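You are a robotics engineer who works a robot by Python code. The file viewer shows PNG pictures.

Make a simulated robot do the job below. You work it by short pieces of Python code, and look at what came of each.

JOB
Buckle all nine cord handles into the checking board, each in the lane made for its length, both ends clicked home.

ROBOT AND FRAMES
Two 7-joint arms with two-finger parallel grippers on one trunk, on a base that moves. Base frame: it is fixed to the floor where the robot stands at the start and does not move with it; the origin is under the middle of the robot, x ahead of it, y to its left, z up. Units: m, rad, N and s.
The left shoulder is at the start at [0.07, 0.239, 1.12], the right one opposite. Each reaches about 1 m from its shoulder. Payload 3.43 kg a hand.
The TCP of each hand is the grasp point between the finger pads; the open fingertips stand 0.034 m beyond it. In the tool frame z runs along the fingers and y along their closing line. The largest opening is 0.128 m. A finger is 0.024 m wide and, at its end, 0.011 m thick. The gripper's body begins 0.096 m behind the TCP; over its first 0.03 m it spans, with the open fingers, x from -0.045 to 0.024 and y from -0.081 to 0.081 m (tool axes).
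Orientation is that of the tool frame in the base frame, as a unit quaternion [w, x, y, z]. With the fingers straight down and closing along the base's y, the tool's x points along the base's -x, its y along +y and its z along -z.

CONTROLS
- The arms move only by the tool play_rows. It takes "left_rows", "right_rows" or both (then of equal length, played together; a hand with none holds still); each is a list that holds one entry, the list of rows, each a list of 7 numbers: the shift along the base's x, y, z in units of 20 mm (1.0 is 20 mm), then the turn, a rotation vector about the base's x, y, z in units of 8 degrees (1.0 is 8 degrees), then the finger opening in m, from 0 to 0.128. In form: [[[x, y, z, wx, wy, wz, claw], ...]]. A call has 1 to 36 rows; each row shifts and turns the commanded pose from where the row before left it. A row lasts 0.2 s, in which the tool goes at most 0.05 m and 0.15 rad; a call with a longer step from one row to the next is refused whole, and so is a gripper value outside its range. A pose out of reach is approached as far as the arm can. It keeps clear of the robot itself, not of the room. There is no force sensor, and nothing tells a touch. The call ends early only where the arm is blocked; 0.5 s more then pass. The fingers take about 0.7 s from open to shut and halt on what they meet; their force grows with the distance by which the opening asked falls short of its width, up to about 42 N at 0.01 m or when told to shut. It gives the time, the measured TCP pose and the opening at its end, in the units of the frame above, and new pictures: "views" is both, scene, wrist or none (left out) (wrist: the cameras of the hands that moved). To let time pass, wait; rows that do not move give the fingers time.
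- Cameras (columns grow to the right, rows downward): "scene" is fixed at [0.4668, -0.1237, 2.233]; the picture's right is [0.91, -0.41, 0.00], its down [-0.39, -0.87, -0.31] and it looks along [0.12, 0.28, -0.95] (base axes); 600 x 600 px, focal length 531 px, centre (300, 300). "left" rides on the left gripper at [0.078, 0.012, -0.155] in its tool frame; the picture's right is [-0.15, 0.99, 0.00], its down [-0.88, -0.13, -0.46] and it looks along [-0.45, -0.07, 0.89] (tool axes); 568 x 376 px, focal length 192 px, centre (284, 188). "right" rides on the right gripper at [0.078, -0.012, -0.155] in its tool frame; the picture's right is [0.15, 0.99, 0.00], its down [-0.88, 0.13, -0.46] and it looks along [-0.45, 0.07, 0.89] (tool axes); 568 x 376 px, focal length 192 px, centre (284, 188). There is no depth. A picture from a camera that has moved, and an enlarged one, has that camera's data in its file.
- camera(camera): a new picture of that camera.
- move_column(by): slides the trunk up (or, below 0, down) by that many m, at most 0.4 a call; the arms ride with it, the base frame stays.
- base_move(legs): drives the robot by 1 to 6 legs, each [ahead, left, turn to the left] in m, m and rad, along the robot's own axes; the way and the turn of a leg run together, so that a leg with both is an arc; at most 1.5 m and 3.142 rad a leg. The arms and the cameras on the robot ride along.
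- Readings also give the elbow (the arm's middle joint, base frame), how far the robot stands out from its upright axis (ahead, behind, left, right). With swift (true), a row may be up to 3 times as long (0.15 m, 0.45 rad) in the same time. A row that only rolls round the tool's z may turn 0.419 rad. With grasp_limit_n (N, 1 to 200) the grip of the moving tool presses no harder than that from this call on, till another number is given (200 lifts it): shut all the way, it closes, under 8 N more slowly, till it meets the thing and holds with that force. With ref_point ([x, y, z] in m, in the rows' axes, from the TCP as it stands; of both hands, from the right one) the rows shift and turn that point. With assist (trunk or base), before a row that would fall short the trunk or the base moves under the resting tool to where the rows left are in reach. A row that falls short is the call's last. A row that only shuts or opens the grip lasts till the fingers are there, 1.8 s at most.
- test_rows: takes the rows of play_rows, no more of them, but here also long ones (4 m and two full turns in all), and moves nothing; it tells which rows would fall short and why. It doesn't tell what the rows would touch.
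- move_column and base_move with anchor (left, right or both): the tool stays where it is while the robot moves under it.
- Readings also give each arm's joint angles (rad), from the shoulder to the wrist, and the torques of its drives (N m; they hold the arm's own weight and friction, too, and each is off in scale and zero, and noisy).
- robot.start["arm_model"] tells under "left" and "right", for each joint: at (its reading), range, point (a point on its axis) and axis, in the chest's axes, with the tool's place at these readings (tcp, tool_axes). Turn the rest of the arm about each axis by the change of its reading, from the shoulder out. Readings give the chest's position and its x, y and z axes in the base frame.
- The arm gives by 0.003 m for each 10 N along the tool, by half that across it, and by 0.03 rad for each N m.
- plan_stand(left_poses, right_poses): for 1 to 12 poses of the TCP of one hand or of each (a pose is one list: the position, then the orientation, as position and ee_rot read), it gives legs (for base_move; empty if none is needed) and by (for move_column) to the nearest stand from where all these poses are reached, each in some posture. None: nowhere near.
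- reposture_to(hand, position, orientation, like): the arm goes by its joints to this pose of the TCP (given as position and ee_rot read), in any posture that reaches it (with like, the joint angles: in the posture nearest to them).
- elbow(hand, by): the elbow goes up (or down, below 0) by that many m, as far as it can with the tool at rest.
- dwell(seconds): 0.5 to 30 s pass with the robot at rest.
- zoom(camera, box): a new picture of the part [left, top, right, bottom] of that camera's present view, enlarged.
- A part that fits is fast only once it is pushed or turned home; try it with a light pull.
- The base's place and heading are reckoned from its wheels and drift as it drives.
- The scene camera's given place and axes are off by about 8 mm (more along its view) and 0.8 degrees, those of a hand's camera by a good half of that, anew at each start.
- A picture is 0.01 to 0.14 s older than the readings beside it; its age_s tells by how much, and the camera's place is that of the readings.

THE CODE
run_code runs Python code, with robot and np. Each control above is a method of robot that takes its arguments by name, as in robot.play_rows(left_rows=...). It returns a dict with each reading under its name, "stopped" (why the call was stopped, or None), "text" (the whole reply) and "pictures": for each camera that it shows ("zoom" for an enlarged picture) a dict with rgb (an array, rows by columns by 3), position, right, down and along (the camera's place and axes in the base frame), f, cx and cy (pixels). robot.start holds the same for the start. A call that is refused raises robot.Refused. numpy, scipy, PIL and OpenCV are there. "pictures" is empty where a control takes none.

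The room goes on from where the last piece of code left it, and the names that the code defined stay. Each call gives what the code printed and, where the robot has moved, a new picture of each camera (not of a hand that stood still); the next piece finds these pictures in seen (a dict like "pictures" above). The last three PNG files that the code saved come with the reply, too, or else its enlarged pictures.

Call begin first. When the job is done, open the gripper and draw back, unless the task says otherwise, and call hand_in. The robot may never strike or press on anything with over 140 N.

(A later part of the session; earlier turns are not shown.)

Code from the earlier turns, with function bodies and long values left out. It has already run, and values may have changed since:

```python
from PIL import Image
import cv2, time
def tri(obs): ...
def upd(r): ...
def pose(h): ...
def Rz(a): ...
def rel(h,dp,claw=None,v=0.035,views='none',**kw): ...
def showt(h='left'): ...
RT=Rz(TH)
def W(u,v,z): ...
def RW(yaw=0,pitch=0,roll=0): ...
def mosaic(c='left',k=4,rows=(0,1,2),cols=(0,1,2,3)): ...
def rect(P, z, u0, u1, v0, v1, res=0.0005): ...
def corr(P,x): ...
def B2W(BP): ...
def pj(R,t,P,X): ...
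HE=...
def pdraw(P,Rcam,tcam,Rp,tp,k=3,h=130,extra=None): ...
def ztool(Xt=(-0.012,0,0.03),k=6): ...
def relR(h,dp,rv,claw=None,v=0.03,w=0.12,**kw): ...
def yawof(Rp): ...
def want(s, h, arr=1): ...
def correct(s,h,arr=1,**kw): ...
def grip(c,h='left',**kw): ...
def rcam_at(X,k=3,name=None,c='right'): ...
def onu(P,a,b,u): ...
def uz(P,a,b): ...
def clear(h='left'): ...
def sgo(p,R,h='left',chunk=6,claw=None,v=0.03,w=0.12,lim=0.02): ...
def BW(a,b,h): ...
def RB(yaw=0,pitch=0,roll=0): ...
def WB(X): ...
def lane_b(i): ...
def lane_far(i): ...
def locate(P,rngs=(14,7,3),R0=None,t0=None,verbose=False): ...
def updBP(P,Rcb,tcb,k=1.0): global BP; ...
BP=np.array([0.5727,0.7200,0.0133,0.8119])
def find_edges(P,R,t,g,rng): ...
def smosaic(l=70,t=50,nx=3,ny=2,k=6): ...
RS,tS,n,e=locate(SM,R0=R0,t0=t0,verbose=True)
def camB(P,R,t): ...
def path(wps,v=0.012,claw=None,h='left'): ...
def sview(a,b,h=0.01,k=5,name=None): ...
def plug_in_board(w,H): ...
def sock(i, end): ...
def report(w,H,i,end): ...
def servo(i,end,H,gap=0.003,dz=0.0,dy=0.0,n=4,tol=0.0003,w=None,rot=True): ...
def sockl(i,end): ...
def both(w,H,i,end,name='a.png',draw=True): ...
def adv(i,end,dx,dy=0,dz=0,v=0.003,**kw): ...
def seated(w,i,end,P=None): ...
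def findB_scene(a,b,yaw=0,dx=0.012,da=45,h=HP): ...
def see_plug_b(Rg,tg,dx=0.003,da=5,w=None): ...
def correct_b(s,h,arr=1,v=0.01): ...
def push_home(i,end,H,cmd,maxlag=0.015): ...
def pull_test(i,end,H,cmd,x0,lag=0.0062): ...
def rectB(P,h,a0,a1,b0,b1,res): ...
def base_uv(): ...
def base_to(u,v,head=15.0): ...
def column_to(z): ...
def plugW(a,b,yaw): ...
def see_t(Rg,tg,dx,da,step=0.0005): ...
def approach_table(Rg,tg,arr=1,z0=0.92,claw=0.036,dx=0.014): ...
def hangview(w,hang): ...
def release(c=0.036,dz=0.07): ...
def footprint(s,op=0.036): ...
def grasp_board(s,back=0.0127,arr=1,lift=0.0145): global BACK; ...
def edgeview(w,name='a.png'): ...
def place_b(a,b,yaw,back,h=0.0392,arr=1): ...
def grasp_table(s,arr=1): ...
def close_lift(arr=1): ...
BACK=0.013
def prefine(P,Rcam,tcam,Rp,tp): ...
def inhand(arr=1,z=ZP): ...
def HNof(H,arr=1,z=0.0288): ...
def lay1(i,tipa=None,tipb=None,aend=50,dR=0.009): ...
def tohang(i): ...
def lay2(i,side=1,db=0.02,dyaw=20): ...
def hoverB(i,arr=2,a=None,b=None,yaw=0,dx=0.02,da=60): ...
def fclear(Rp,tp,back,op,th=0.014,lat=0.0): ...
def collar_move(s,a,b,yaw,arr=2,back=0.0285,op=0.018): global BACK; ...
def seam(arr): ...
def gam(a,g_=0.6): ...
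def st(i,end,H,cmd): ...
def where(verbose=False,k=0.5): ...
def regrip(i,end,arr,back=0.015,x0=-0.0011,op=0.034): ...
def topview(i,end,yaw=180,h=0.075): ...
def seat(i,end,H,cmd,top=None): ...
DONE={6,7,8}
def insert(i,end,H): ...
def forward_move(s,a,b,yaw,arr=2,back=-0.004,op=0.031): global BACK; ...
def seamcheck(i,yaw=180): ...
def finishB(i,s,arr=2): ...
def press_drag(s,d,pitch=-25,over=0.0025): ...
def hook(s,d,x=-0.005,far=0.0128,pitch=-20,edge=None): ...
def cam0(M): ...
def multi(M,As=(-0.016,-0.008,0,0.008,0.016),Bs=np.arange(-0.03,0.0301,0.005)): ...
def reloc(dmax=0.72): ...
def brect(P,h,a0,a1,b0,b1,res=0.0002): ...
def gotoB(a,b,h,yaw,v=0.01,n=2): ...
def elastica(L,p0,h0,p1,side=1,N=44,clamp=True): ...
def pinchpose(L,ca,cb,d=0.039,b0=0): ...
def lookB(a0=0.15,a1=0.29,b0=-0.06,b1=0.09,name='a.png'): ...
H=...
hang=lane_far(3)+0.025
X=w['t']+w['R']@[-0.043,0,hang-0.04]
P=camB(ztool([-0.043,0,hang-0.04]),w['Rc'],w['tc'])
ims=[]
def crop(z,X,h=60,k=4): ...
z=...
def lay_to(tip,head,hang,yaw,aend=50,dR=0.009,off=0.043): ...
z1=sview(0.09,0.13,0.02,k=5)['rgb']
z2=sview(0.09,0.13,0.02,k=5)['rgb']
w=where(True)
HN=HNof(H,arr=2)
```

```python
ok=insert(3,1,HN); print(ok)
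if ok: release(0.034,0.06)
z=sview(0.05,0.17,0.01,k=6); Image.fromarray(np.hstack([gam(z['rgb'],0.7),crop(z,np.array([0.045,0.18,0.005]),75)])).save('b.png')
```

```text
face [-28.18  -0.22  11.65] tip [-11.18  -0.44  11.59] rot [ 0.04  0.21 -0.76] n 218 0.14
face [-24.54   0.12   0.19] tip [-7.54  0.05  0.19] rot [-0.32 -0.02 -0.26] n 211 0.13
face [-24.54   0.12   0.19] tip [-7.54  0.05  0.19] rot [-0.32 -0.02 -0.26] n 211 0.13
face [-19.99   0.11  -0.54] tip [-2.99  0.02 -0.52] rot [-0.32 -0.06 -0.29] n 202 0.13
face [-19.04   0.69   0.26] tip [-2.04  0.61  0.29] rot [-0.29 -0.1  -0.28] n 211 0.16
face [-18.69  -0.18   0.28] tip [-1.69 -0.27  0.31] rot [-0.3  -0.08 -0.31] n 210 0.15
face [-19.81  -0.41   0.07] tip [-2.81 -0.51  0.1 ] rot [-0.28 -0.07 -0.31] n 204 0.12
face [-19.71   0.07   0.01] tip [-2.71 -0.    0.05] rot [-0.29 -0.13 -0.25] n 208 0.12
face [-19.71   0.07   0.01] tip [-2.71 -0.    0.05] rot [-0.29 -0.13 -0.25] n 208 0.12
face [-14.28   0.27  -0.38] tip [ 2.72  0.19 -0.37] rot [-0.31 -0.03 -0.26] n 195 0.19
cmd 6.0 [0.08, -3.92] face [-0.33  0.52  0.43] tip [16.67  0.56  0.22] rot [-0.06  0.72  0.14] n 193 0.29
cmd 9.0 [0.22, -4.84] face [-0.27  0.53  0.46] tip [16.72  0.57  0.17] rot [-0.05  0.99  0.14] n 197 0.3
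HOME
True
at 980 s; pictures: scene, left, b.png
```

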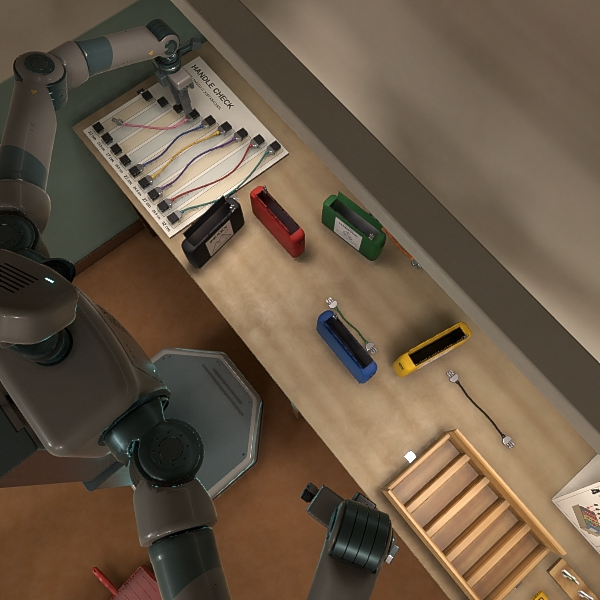

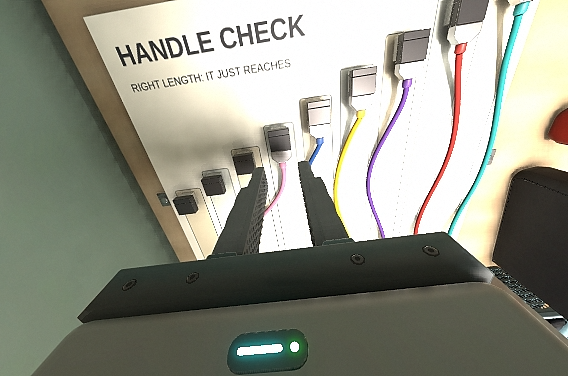

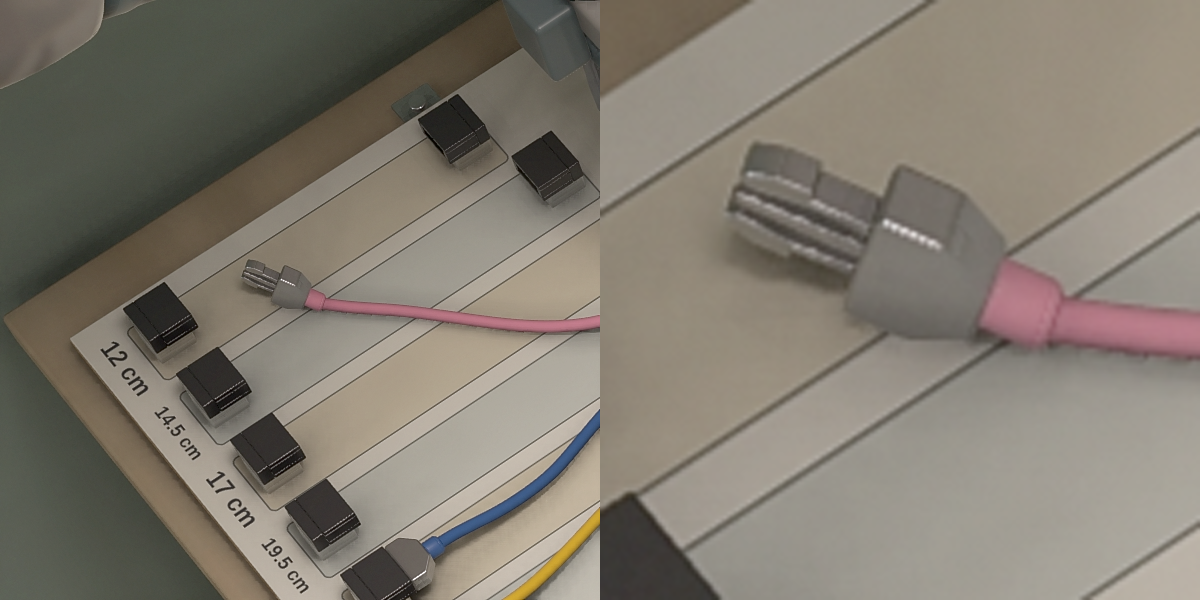

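```python
ok=sgo(BW(0.10,0.13,0.12),RB(150),claw=0.05,v=0.02) and sgo(BW(0.058,0.170,0.095),RB(130),v=0.015); showt(); print(clear('left'))
w=where(True); P=camB(ztool(w['R'].T@(np.array([0.055,0.175,0.02])-w['t']),4),w['Rc'],w['tc']); z=sview(0.05,0.17,0.01,k=6)
im,raw,As,Bs=brect(P,0.0256,0.01,0.11,0.12,0.23,0.0002); Image.fromarray(im).save('a.png'); Image.fromarray(P['rgb']).save('b.png')
```

```text
left uvz [0.6528 0.8658 0.9065] rv [  0.14  -0.02 129.11] open 0.0498 q [ 1.21   1.365 -1.703  1.178 -1.443  1.096 -1.093] elb [0.3635 0.7727 1.2961]
(0.3736001623587002, 0.17734349330165794)
locate n 246 med 0.19 out 0.07 d [-1.8  0.2 -0.4] [ 0.05  0.18 -0.07]
at 984 s; pictures: scene, left, a.png, b.png
```

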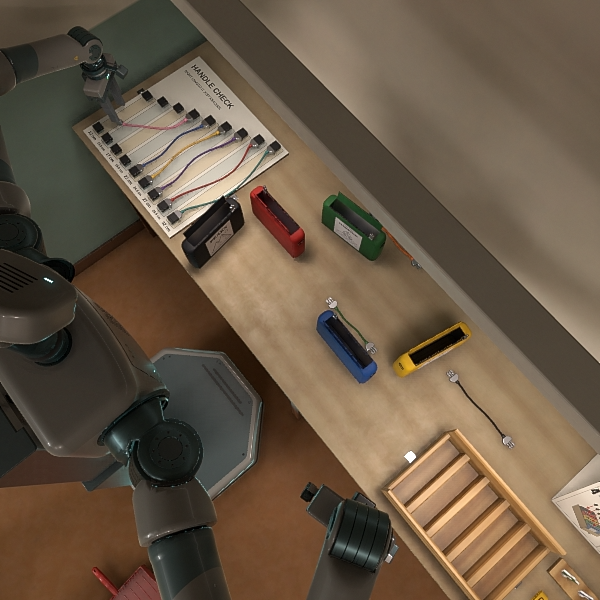

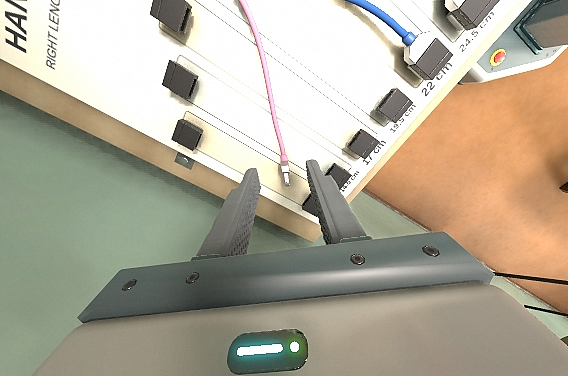

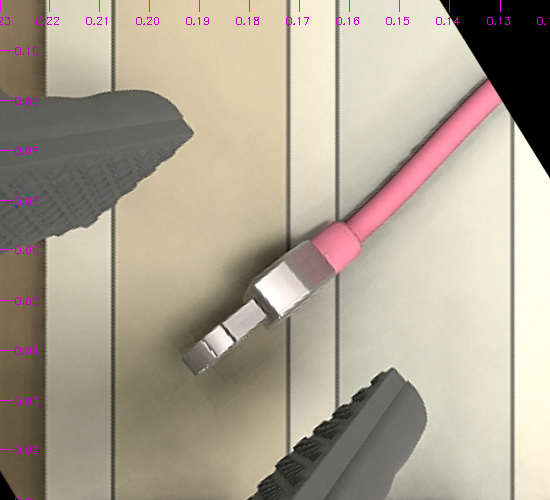

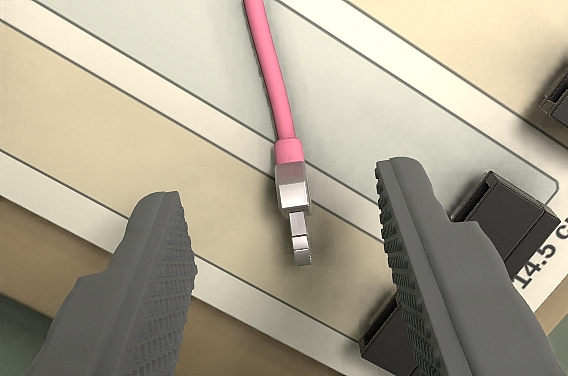

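```python
def topple(c,head,sgn=1,yaw=None):
    n=sgn*np.array([np.cos(np.radians(head+90)),np.sin(np.radians(head+90))]); c=np.array(c); yaw=head if yaw is None else yaw
    p0=c-0.023*n; sgo(BW(*p0,0.08),RB(yaw),claw=0.0,v=0.012); gotoB(*p0,0.0535,yaw,v=0.008,n=2)
    Rb,tb=B2W(BP); rel('left',Rb@np.r_[0.024*n,0],v=0.005); upd(robot.dwell(seconds=0.5)); rel('left',[0,0,0.04],v=0.012)
topple((0.0525,0.173),129)
sgo(BW(0.046,0.155,0.09),RB(130),claw=0.034,v=0.012)
Rp,tp,im=findB_scene(0.036,0.167,135,dx=0.015,da=45); Image.fromarray(im).save('c.png')
s=see_plug_b(Rp,tp); Image.fromarray(footprint(s,0.034)).save('b.png'); print(fclear(s['Rp'],s['tp'],0.013,0.034))
```

```text
scene plug [0.0368 0.1693 0.0053] 162.0 5.2
plug [0.0374 0.1703 0.0053] 162.3 sc 5.7 157 0.25 in tool [-16.8  -2.3  85.7]
28.4
at 992 s; pictures: scene, left, c.png, b.png
```

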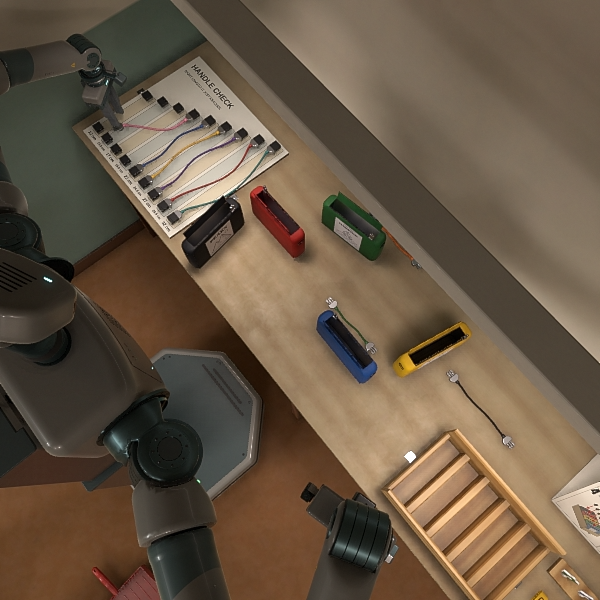

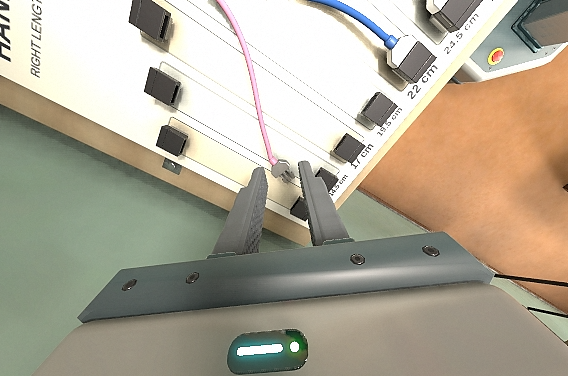

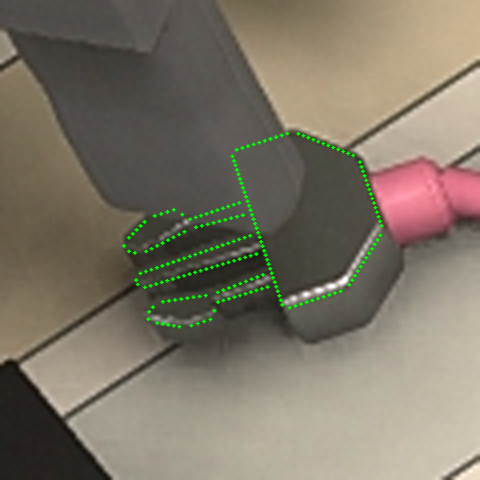

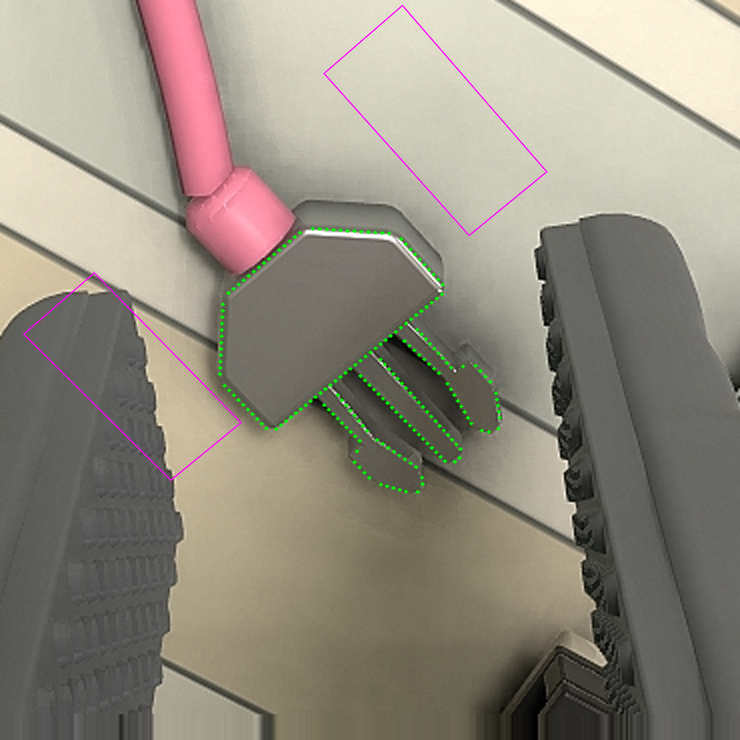

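```python
H=grasp_board(s,back=0.013,arr=1)
if H is not None:
    path([(BW(0.045,0.16,0.068),RB(170)),(BW(0.024,0.115,0.068),RB(180)),(BW(0.010,0.06,0.068),RB(180)),(BW(0.010,0.033,0.068),RB(180)),(BW(0.034,0.035,0.068),RB(180)),(BW(0.041,0.05,0.067),RB(180)),(BW(0.040,0.05,0.056),RB(180))],v=0.008)
    w=where(True); HN=HNof(H,arr=1,z=H['z']); print(HN['t']); report(w,HN,3,0); z=sview(0.12,0.05,0.02,k=5,name='c.png')
```

```text
plug [0.0374 0.1704 0.0053] 163.1 sc 6.8 163 0.37 in tool [-13.4  -0.4  58.6]
plug [0.0374 0.1703 0.0053] 162.9 sc 6.8 160 0.46 in tool [-12.3   0.5  43.1]
plug [0.0374 0.1703 0.0053] 162.7 sc 6.8 145 0.47 in tool [-13.2  -0.1  32.2]
plug [0.0374 0.1704 0.0053] 162.9 sc 6.5 142 0.4 in tool [-13.1  -0.3  29.2]
opening 0.0247 plug z in tool 29.25
inhand [-12.65   0.1   28.6 ] yaw -0.29 (edge fit y -0.2 yaw 1.11 ) sc 6.0
inhand [-12.62  -0.24  28.6 ] yaw 1.02 (edge fit y -0.24 yaw -0.18 ) sc 6.4
locate n 316 med 0.21 out 0.04 d [-0.3  0.7 -0.5] [-0.09  0.09  0.04]
inhand [-12.28   0.06  28.6 ] yaw -0.13 (edge fit y -0.01 yaw 0.17 ) sc 6.7
[-0.0128  0.0001  0.0293]
face [-27.43  -0.4    9.36] tip [-10.43  -0.46   9.32] rot [ 0.15  0.11 -0.21] n 316 0.21
at 1004 s; pictures: scene, left, a.png, c.png
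```

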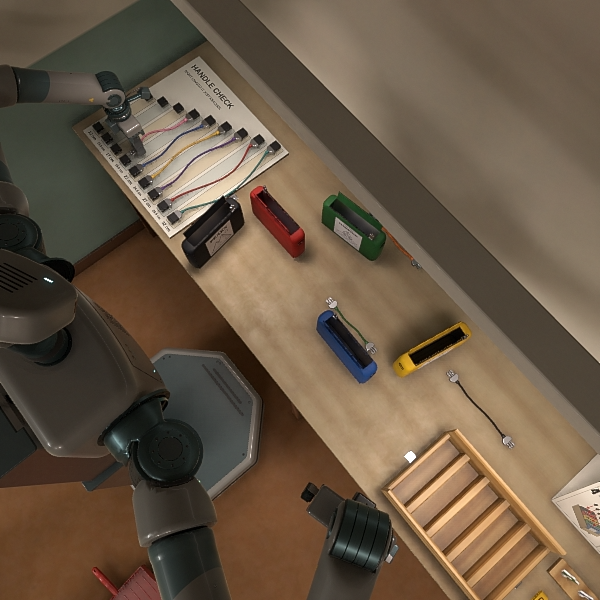

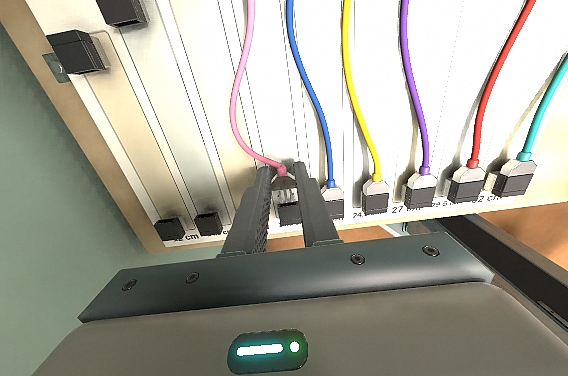

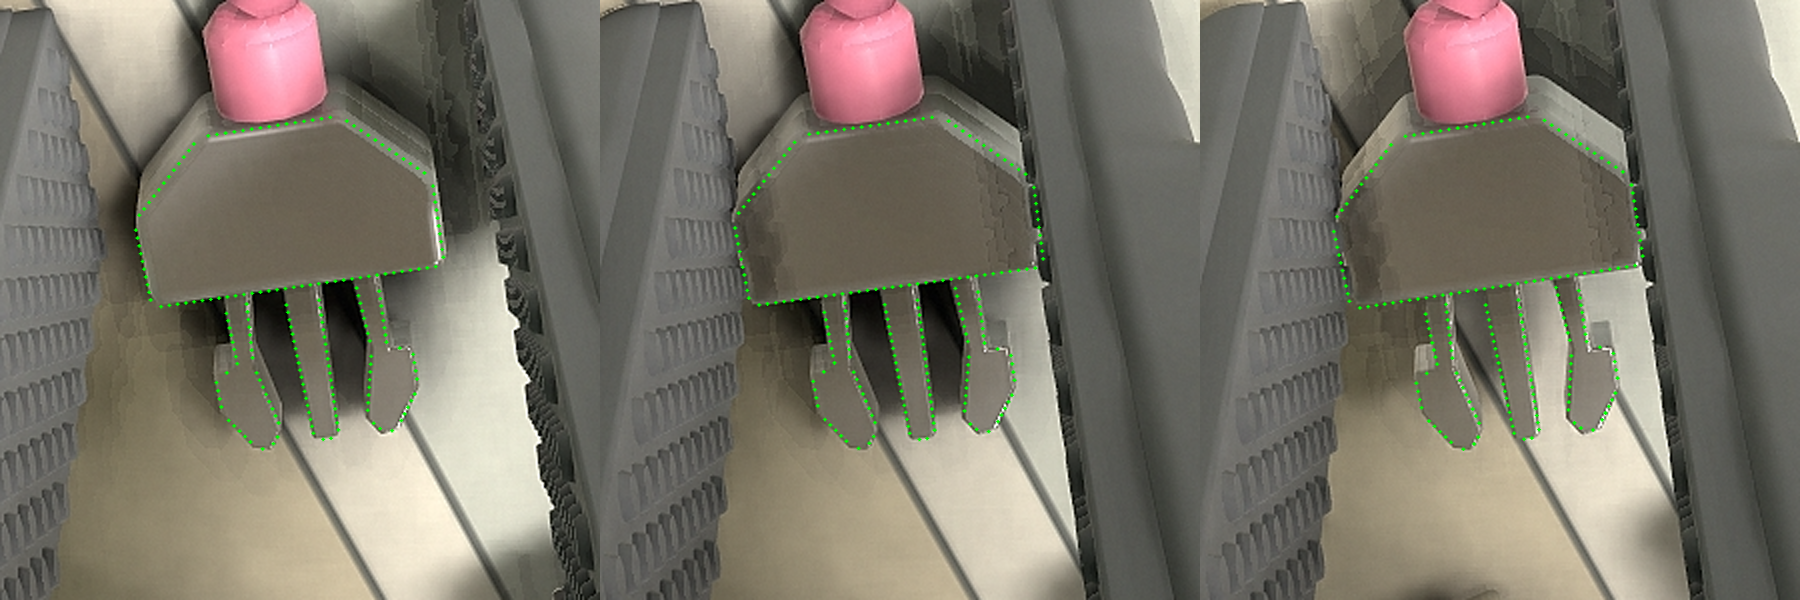

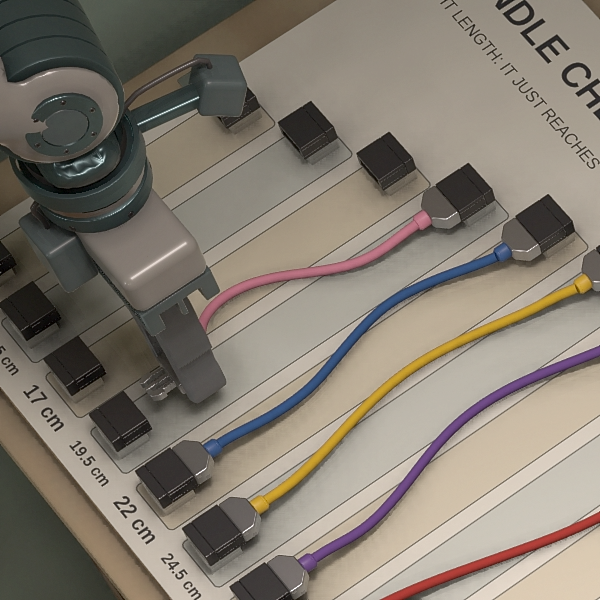

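```python
ok=insert(3,0,HN); print(ok)
if ok: release(0.034,0.05); DONE.add(3); seamcheck(3)
```

```text
face [-27.43  -0.4    9.35] tip [-10.43  -0.46   9.32] rot [ 0.15  0.11 -0.21] n 317 0.21
face [-23.67   0.21   0.2 ] tip [-6.67  0.15  0.18] rot [ 0.13  0.08 -0.21] n 317 0.23
face [-23.67   0.21   0.2 ] tip [-6.67  0.15  0.18] rot [ 0.13  0.08 -0.21] n 317 0.23
face [-19.94  -0.21  -0.39] tip [-2.94 -0.28 -0.44] rot [ 0.08  0.16 -0.22] n 303 0.27
face [-19.61   0.12  -0.08] tip [-2.61  0.05 -0.1 ] rot [ 0.11  0.09 -0.23] n 306 0.28
face [-19.61   0.12  -0.08] tip [-2.61  0.05 -0.1 ] rot [ 0.11  0.09 -0.23] n 306 0.28
face [-14.52   0.73   0.18] tip [2.48 0.65 0.08] rot [ 0.1   0.34 -0.27] n 298 0.24
cmd 7.5 [1.05, 3.91] face [-1.03 -0.05  0.29] tip [15.96 -0.12 -0.13] rot [ 0.15  1.44 -0.23] n 281 0.21
cmd 10.5 [1.32, 5.19] face [-1.07 -0.08  0.41] tip [15.92 -0.16 -0.15] rot [ 0.15  1.89 -0.26] n 296 0.24
HOME
True
3 1 camera offset [  0.5   1.2 207. ]
3 0 camera offset [  1.5   0.6 210.4]
at 1017 s; pictures: scene, left, c.png
```

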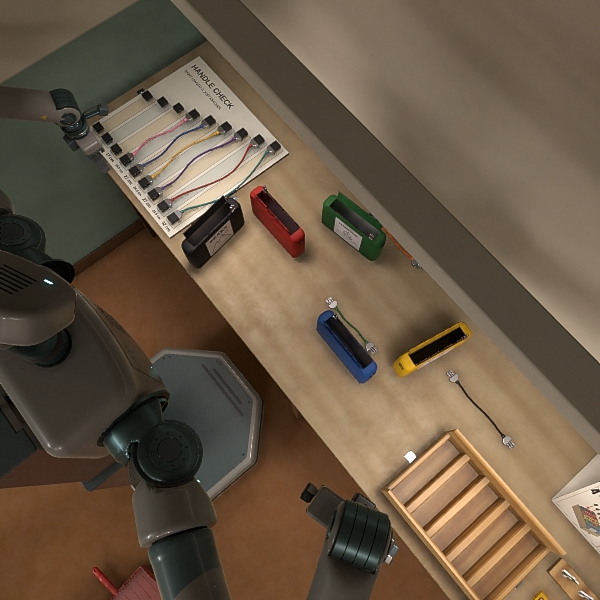

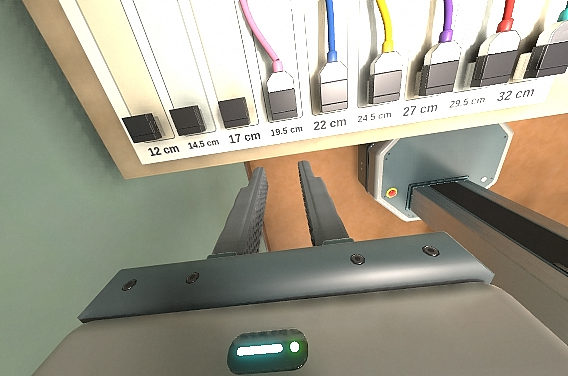

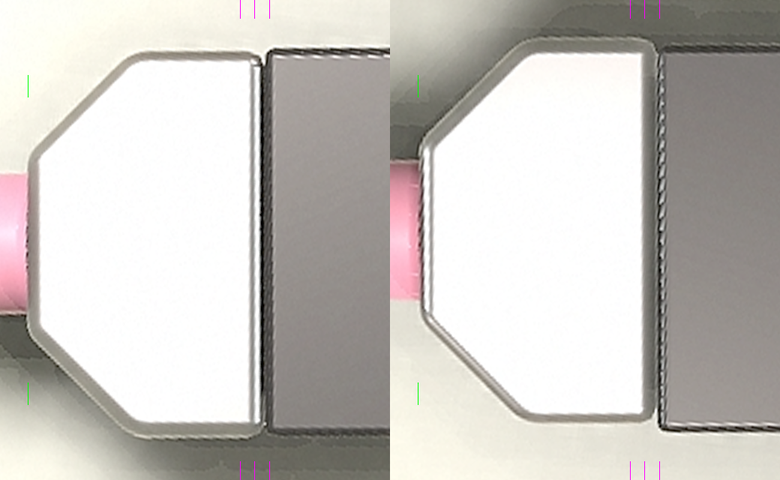

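```python
ok=sgo(BW(0.0,0.03,0.2),RB(180),v=0.025) and sgo(W(0.78,0.50,1.12),RW(130),v=0.025,claw=0.034); showt(); print(clear('left'))
base_to(0.18,-0.10); showt()
ok=sgo(W(0.77,0.06,1.08),RW(90),v=0.025) and sgo(W(0.77,0.05,1.02),RW(90),v=0.02); showt()
M=mosaic(); C=corr(M,HE); im,_,_=rect(C,0.8053,0.62,0.90,-0.20,0.10,0.0005); im2,_,_=rect(C,0.93,0.62,0.90,-0.20,0.10,0.0005); Image.fromarray(np.hstack([im,im2])).save('a.png')
```

```text
left uvz [0.7809 0.5003 1.1204] rv [  0.36   0.53 130.45] open 0.034 q [ 1.466  1.002 -1.367  1.74  -1.6    1.695 -0.126] elb [0.5101 0.6997 1.3167]
(0.20773813791858492, 0.2502765393950073)
base (array([ 0.1778, -0.0997]), 0.254) None
left uvz [0.7803 0.2752 1.1219] rv [  0.75   0.19 129.98] open 0.034 q [ 1.466  0.998 -1.368  1.738 -1.602  1.698 -0.133] elb [0.5117 0.4761 1.3188]
left uvz [0.7707 0.0497 1.0219] rv [ 0.32  0.47 90.11] open 0.034 q [ 1.34   0.607 -1.457  1.798 -1.752  1.592 -0.386] elb [0.6164 0.3504 1.2553]
at 1030 s; pictures: scene, right, left, a.png
```

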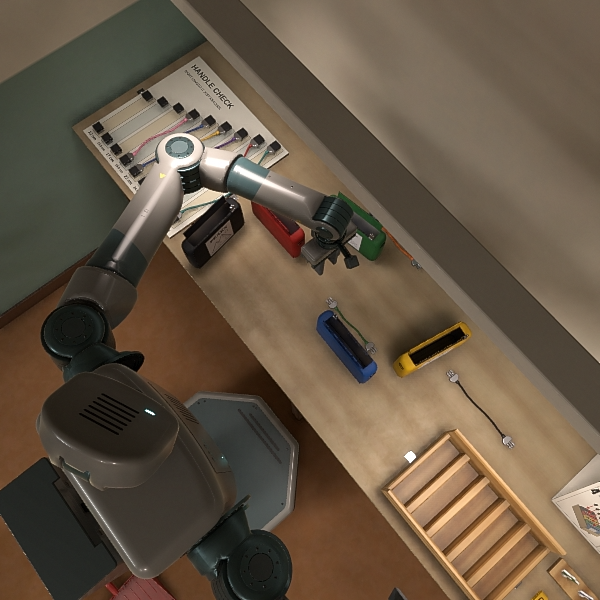

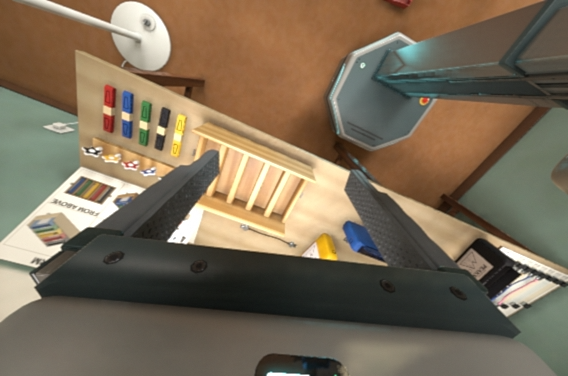

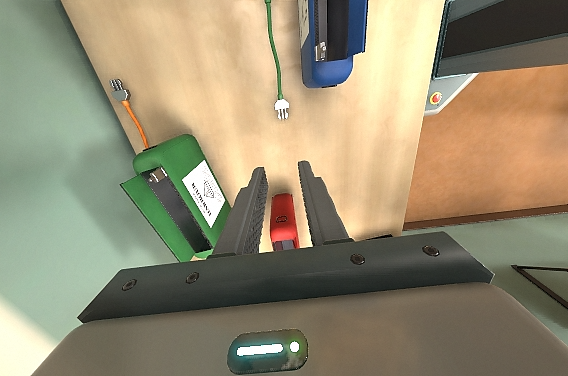

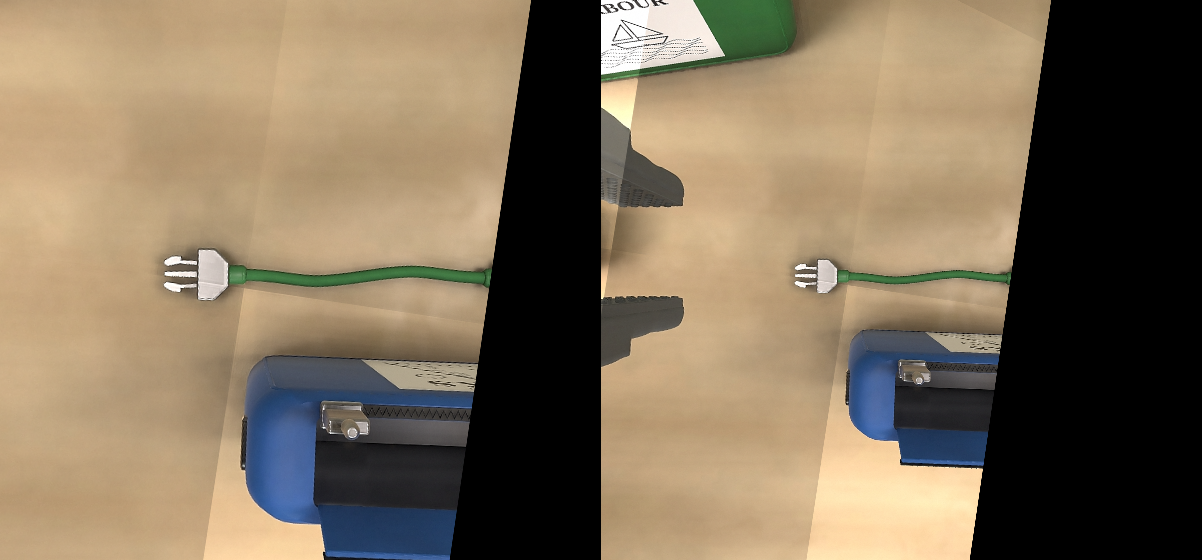

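```python
B0=BACK; BACK=-0.005
try:
    s=approach_table(RT@Rz(90),W(0.763,0.001,0.8053),arr=1,z0=0.92,claw=0.034,dx=0.005); Image.fromarray(s['im']).save('b.png')
    Hf=grasp_table(s,arr=1) if s['sc']>4.5 else None
finally: BACK=B0
showt()
if Hf is not None:
    path([(W(0.80,0.05,0.85),RW(90)),(W(0.81,0.075,0.845),RW(90)),(W(0.81,0.075,0.8355),RW(90))],v=0.008); grip(0.036); rel('left',[0,0,0.06],v=0.012); showt()
    s=see_t(RT@Rz(90),W(0.81,0.07,0.8053),0.005,10); Image.fromarray(pdraw(s['P'],s['Rcam'],s['tcam'],s['Rp'],s['tp'],2,150)).save('b.png')
```

```text
plug [0.7623 0.0002 0.8053] 89.3 sc 7.2 in tool [  8.8   0.1 114. ] z 0.9193
plug [ 0.7629 -0.0003  0.8053] 89.3 sc 7.3 in tool [ 4.6 -0.3 68.8] z 0.8741
plug [ 0.7619 -0.0004  0.8053] 89.4 sc 7.3 in tool [ 4.9  0.6 42.6] z 0.8479
plug [ 0.7622 -0.0001  0.8053] 89.9 sc 6.9 in tool [ 5.2  0.  31.7] z 0.837
torque change -2.19 z 0.8344
inhand [ 4.77  0.18 28.6 ] yaw -0.3 (edge fit y 0.03 yaw -0.0 ) sc 8.1
opening 0.0245
inhand [ 4.73  0.03 28.6 ] yaw -0.28 (edge fit y -0.2 yaw 0.32 ) sc 6.8
inhand [ 4.39  0.03 28.6 ] yaw -0.29 (edge fit y -0.09 yaw -0.29 ) sc 7.1
left uvz [0.7621 0.0049 0.8526] rv [-0.29 -0.22 89.79] open 0.0245 q [ 1.127  0.471 -1.587  1.609 -1.984  1.37  -0.384] elb [0.6117 0.2997 1.1687]
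left uvz [0.8095 0.074  0.8953] rv [-0.29 -0.22 89.79] open 0.0357 q [ 1.199  0.571 -1.539  1.55  -1.887  1.391 -0.564] elb [0.6059 0.3379 1.2018]
plug [0.8097 0.0705 0.8053] 88.0 sc 7.1 in tool [ 4.6  0.5 90. ] z 0.8953
at 1043 s; pictures: scene, left, a.png, b.png
```

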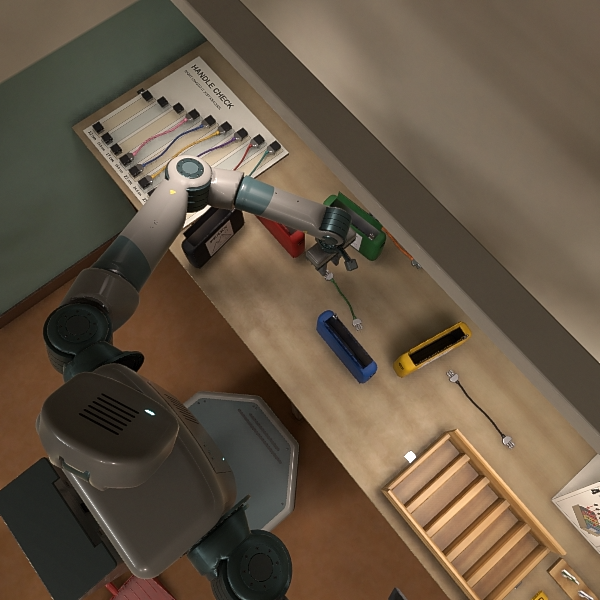

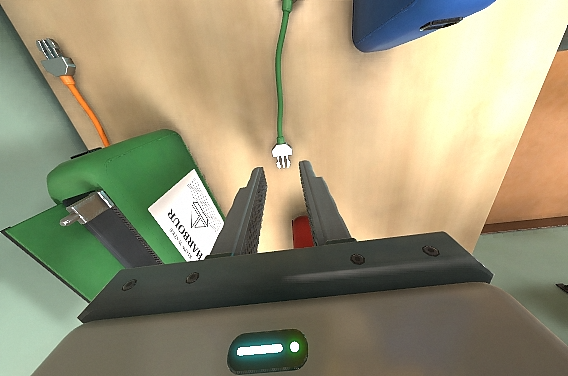

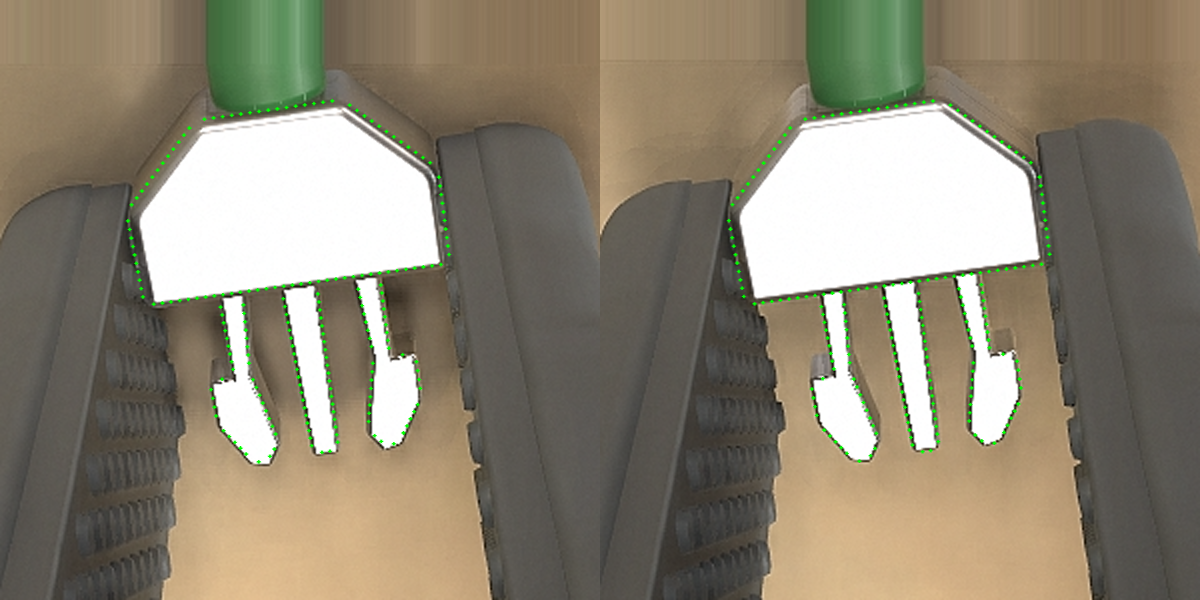

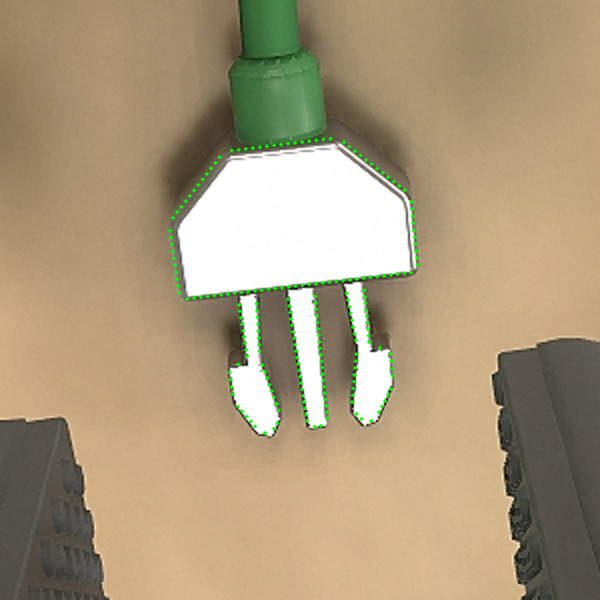

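```python
H=grasp_table(s,arr=1); showt()
if H is not None:
    path([(W(0.808,0.045,0.90),RW(90)),(W(0.802,0.0,0.96),RW(90)),(W(0.795,-0.04,1.0),RW(90))],v=0.01)
    ok=sgo(W(0.80,-0.03,1.10),RW(90),v=0.01); upd(robot.dwell(seconds=1.5)); showt()
    P=ztool((0.03,0,0.10),4); z=sview(0.22,-0.76,0.2,k=6)
    Image.fromarray(np.hstack([np.vstack([P['rgb'],np.zeros((224,568,3),np.uint8)]),gam(z['rgb'],0.7)])).save('b.png')
```

```text
plug [0.8102 0.0697 0.8053] 88.0 sc 7.7 in tool [-12.4  -0.5  68.9] z 0.8742
plug [0.8104 0.0689 0.8053] 88.0 sc 7.3 in tool [-12.8  -0.1  42.2] z 0.8475
plug [0.8098 0.0699 0.8053] 87.6 sc 6.9 in tool [-13.1   0.1  32.2] z 0.8375
torque change -1.85 z 0.8339
inhand [-12.78  -0.27  28.6 ] yaw 0.16 (edge fit y -0.39 yaw 0.06 ) sc 7.5
opening 0.0248
inhand [-12.94   0.08  28.6 ] yaw 0.08 (edge fit y -0.04 yaw -0.02 ) sc 7.2
inhand [-13.07   0.05  28.6 ] yaw 0.11 (edge fit y -0.2 yaw 0.61 ) sc 7.6
left uvz [0.8086 0.056  0.8518] rv [ 0.13 -0.02 87.59] open 0.0248 q [ 1.148  0.51  -1.564  1.468 -1.925  1.339 -0.607] elb [0.6066 0.3138 1.1758]
left uvz [ 0.8012 -0.0309  1.0999] rv [-0.41 -0.2  89.86] open 0.0248 q [ 1.459  0.412 -1.408  1.655 -1.67   1.691 -0.339] elb [0.6538 0.2749 1.2977]
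at 1058 s; pictures: scene, left, a.png, b.png
```

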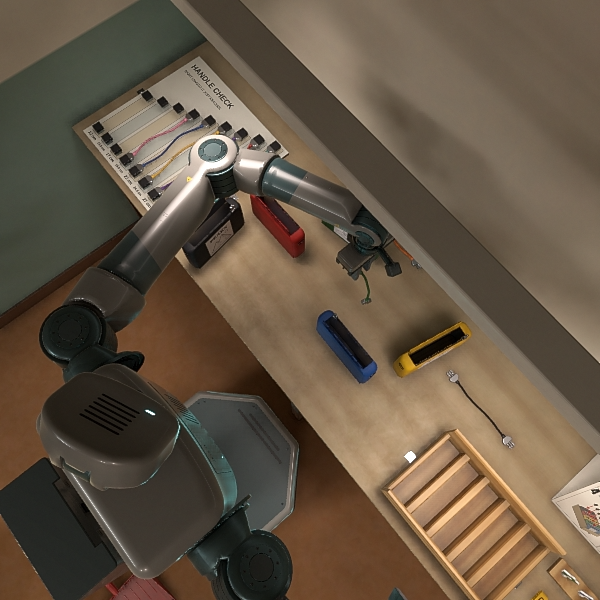

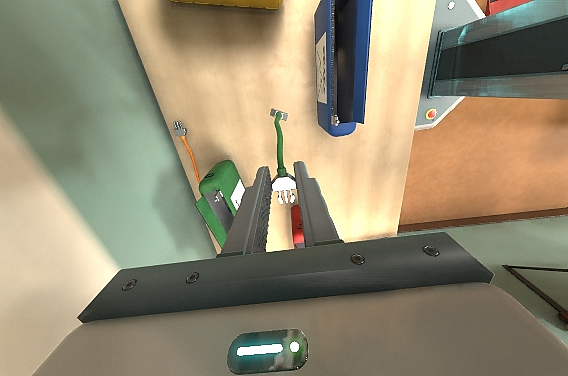

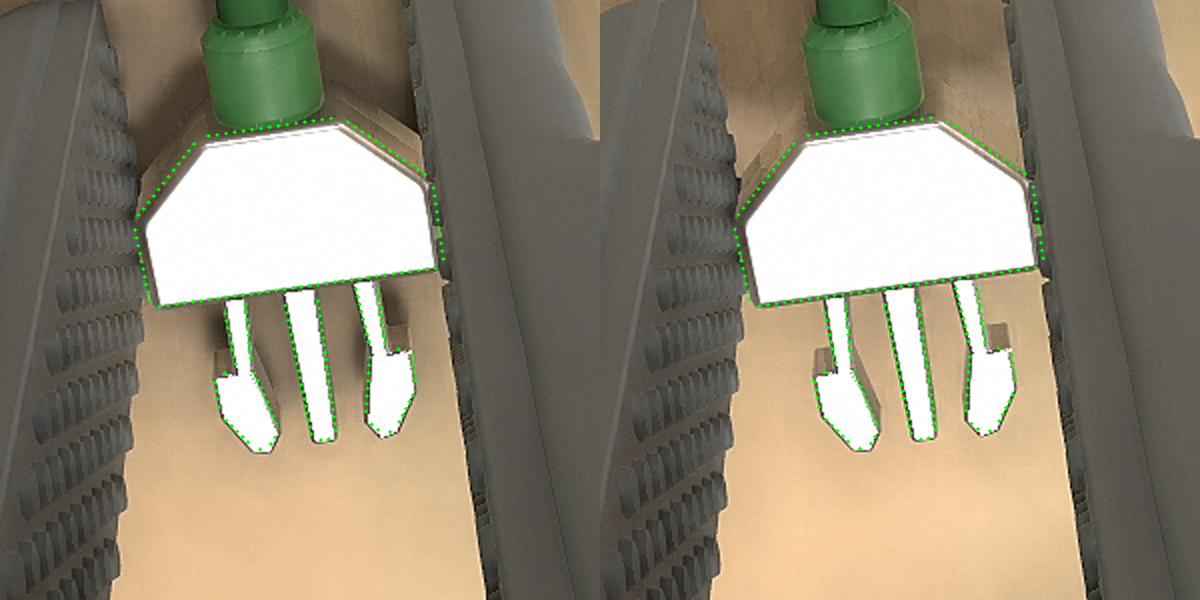

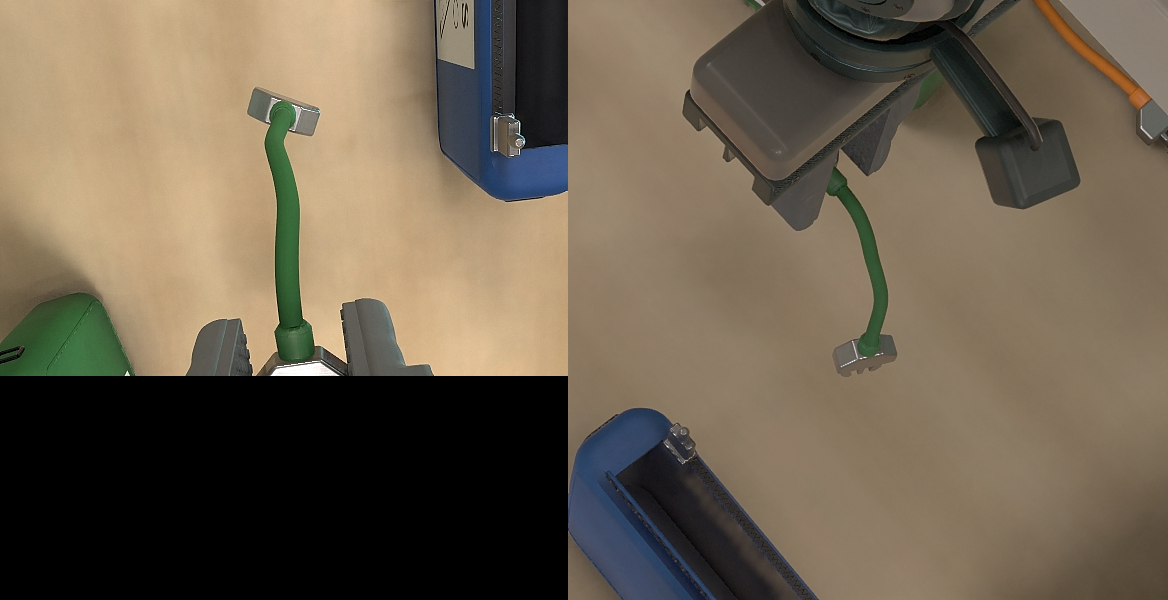

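```python
ok=sgo(W(0.80,0.0,1.19),RW(90),v=0.015) and sgo(W(0.81,0.14,1.20),RW(145),v=0.02,w=0.06); showt(); print(clear('left'))
if ok:
    base_to(0.18,0.12); showt()
    ok=sgo(W(0.78,0.70,1.20),RW(145),v=0.02) and sgo(W(0.74,0.80,1.07),RW(145),v=0.015); showt(); print(clear('left'))
    w=reloc(); print(w['t'],WB(pose('left')[0]))
    hang=lane_far(0)+0.025; d=np.array([np.cos(np.radians(-35)),np.sin(np.radians(-35))]); tip=np.array([0.178,0.110])
    ok=sgo(BW(*(tip-0.043*d),hang+0.04),RB(145),v=0.01); upd(robot.dwell(seconds=1.5))
    w=where(True); X=w['t']+w['R']@[0.043,0,hang-0.04]; P=camB(ztool([0.043,0,hang-0.04]),w['Rc'],w['tc']); z=sview(*X,k=6); print(X)
    Image.fromarray(np.hstack([np.vstack([P['rgb'],np.zeros((224,568,3),np.uint8)]),gam(z['rgb'],0.7)])).save('a.png')
```

```text
left uvz [0.8128 0.1391 1.1983] rv [ -0.43   0.21 145.42] open 0.0248 q [ 1.649  0.726 -1.424  1.67  -1.496  1.754  0.361] elb [0.5952 0.3976 1.3697]
(0.13998188123450042, 0.552397902162242)
base (array([0.1796, 0.1241]), 0.253) None
left uvz [0.8127 0.3633 1.1984] rv [ -0.43   0.21 145.3 ] open 0.0248 q [ 1.649  0.726 -1.426  1.672 -1.496  1.754  0.361] elb [0.5975 0.619  1.37  ]
left uvz [0.7407 0.7989 1.0699] rv [ -0.02  -0.15 144.83] open 0.0248 q [ 1.436  1.292 -1.468  1.281 -1.6    1.532 -0.618] elb [0.4042 0.7632 1.3204]
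(0.25192930340059266, 0.18680983323013872)
multi n 381 0.17 shift [0.4 2.  0.3] best other [187]
BP [ 0.591   0.6963 -0.0231  0.8119]
[0.1471 0.106  0.2585] [0.1473 0.106  0.258 ]
locate n 354 med 0.14 out 0.05 d [0.4 0.9 0. ] [-0.03  0.08  0.  ]
[0.1762 0.1087 0.0811]
at 1084 s; pictures: scene, right, left, a.png
```

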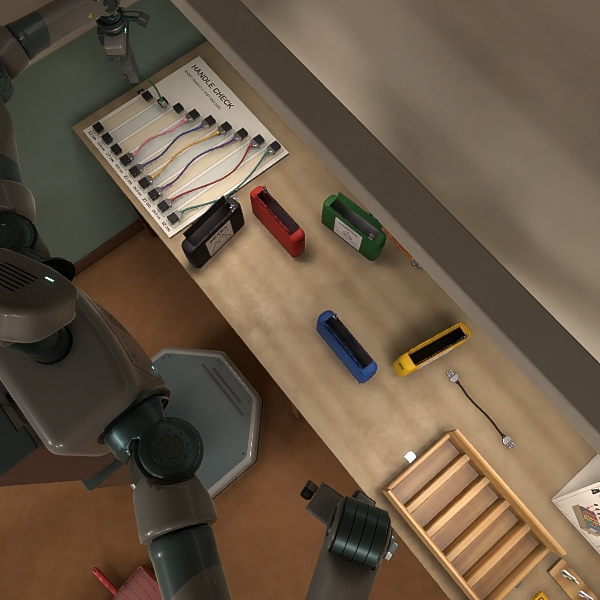

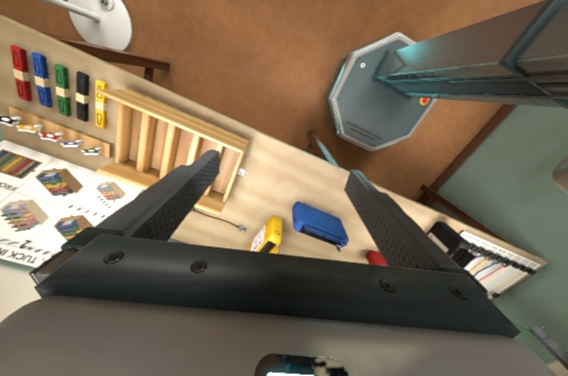

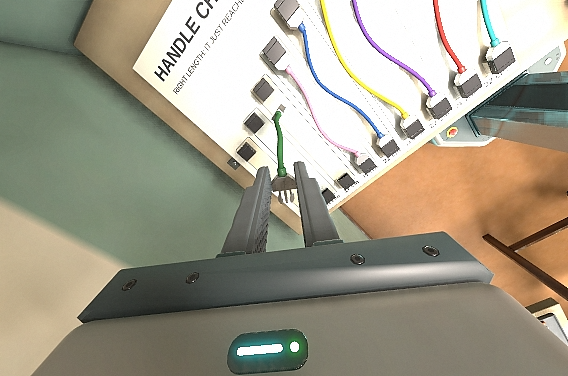

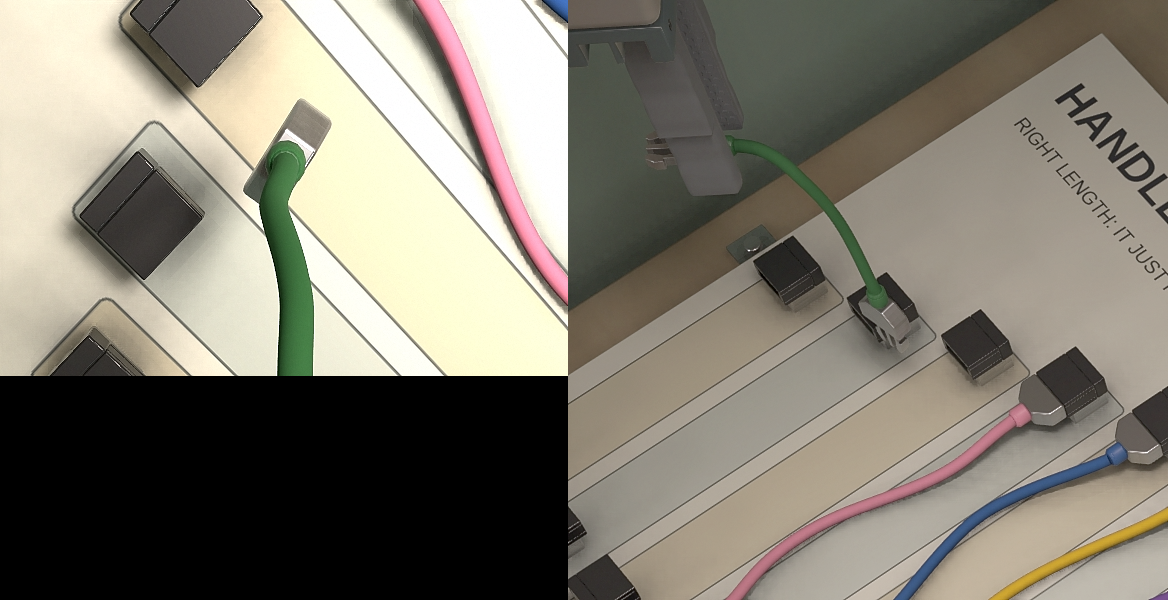

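```python
Xc,e=tri([(P,286,156),(z,877-568,293)]); print(Xc,e, 'hang',w['t'][2]-(Xc[2]-0.043))
hang=float(np.clip(w['t'][2]-(Xc[2]-0.043),0.172,0.186))
lay_to(tip,-35,hang,145,aend=46,dR=0.007); print(WB(pose('left')[0])); z1=sview(0.11,0.14,0.02,k=6)['rgb']
path([(BW(0.055,0.19,0.095),RB(165)),(BW(0.044,0.197,0.074),RB(178)),(BW(0.040,0.20,0.057),RB(180))],v=0.008); z2=sview(0.11,0.14,0.02,k=6)['rgb']
Image.fromarray(gam(np.hstack([z1,z2]),0.7)).save('b.png'); w=where(True); print(w['t']); HN=HNof(H,arr=1); print(HN['t']); showt(); print(clear('left')); both(w,HN,0,0)
```

```text
[0.1808 0.103  0.0886] [0.0008, 0.0008] hang 0.17786102740912152
[0.0754 0.1824 0.1222]
locate n 204 med 0.23 out 0.05 d [0.4 0.2 0.3] [-0.15  0.    0.03]
[0.0384 0.2008 0.0569]
inhand [-13.31   0.04  28.6 ] yaw -0.27 (edge fit y 0.19 yaw -0.87 ) sc 7.1
[-0.0133  0.      0.0288]
left uvz [0.6351 0.8964 0.8692] rv [ -0.22  -0.33 178.67] open 0.0248 q [ 1.052  1.344 -1.613  1.059 -1.393  1.035 -0.346] elb [0.3681 0.7729 1.2734]
(0.39834438661577126, 0.1771300009433044)
at 1092 s; pictures: scene, left, b.png, a.png
```

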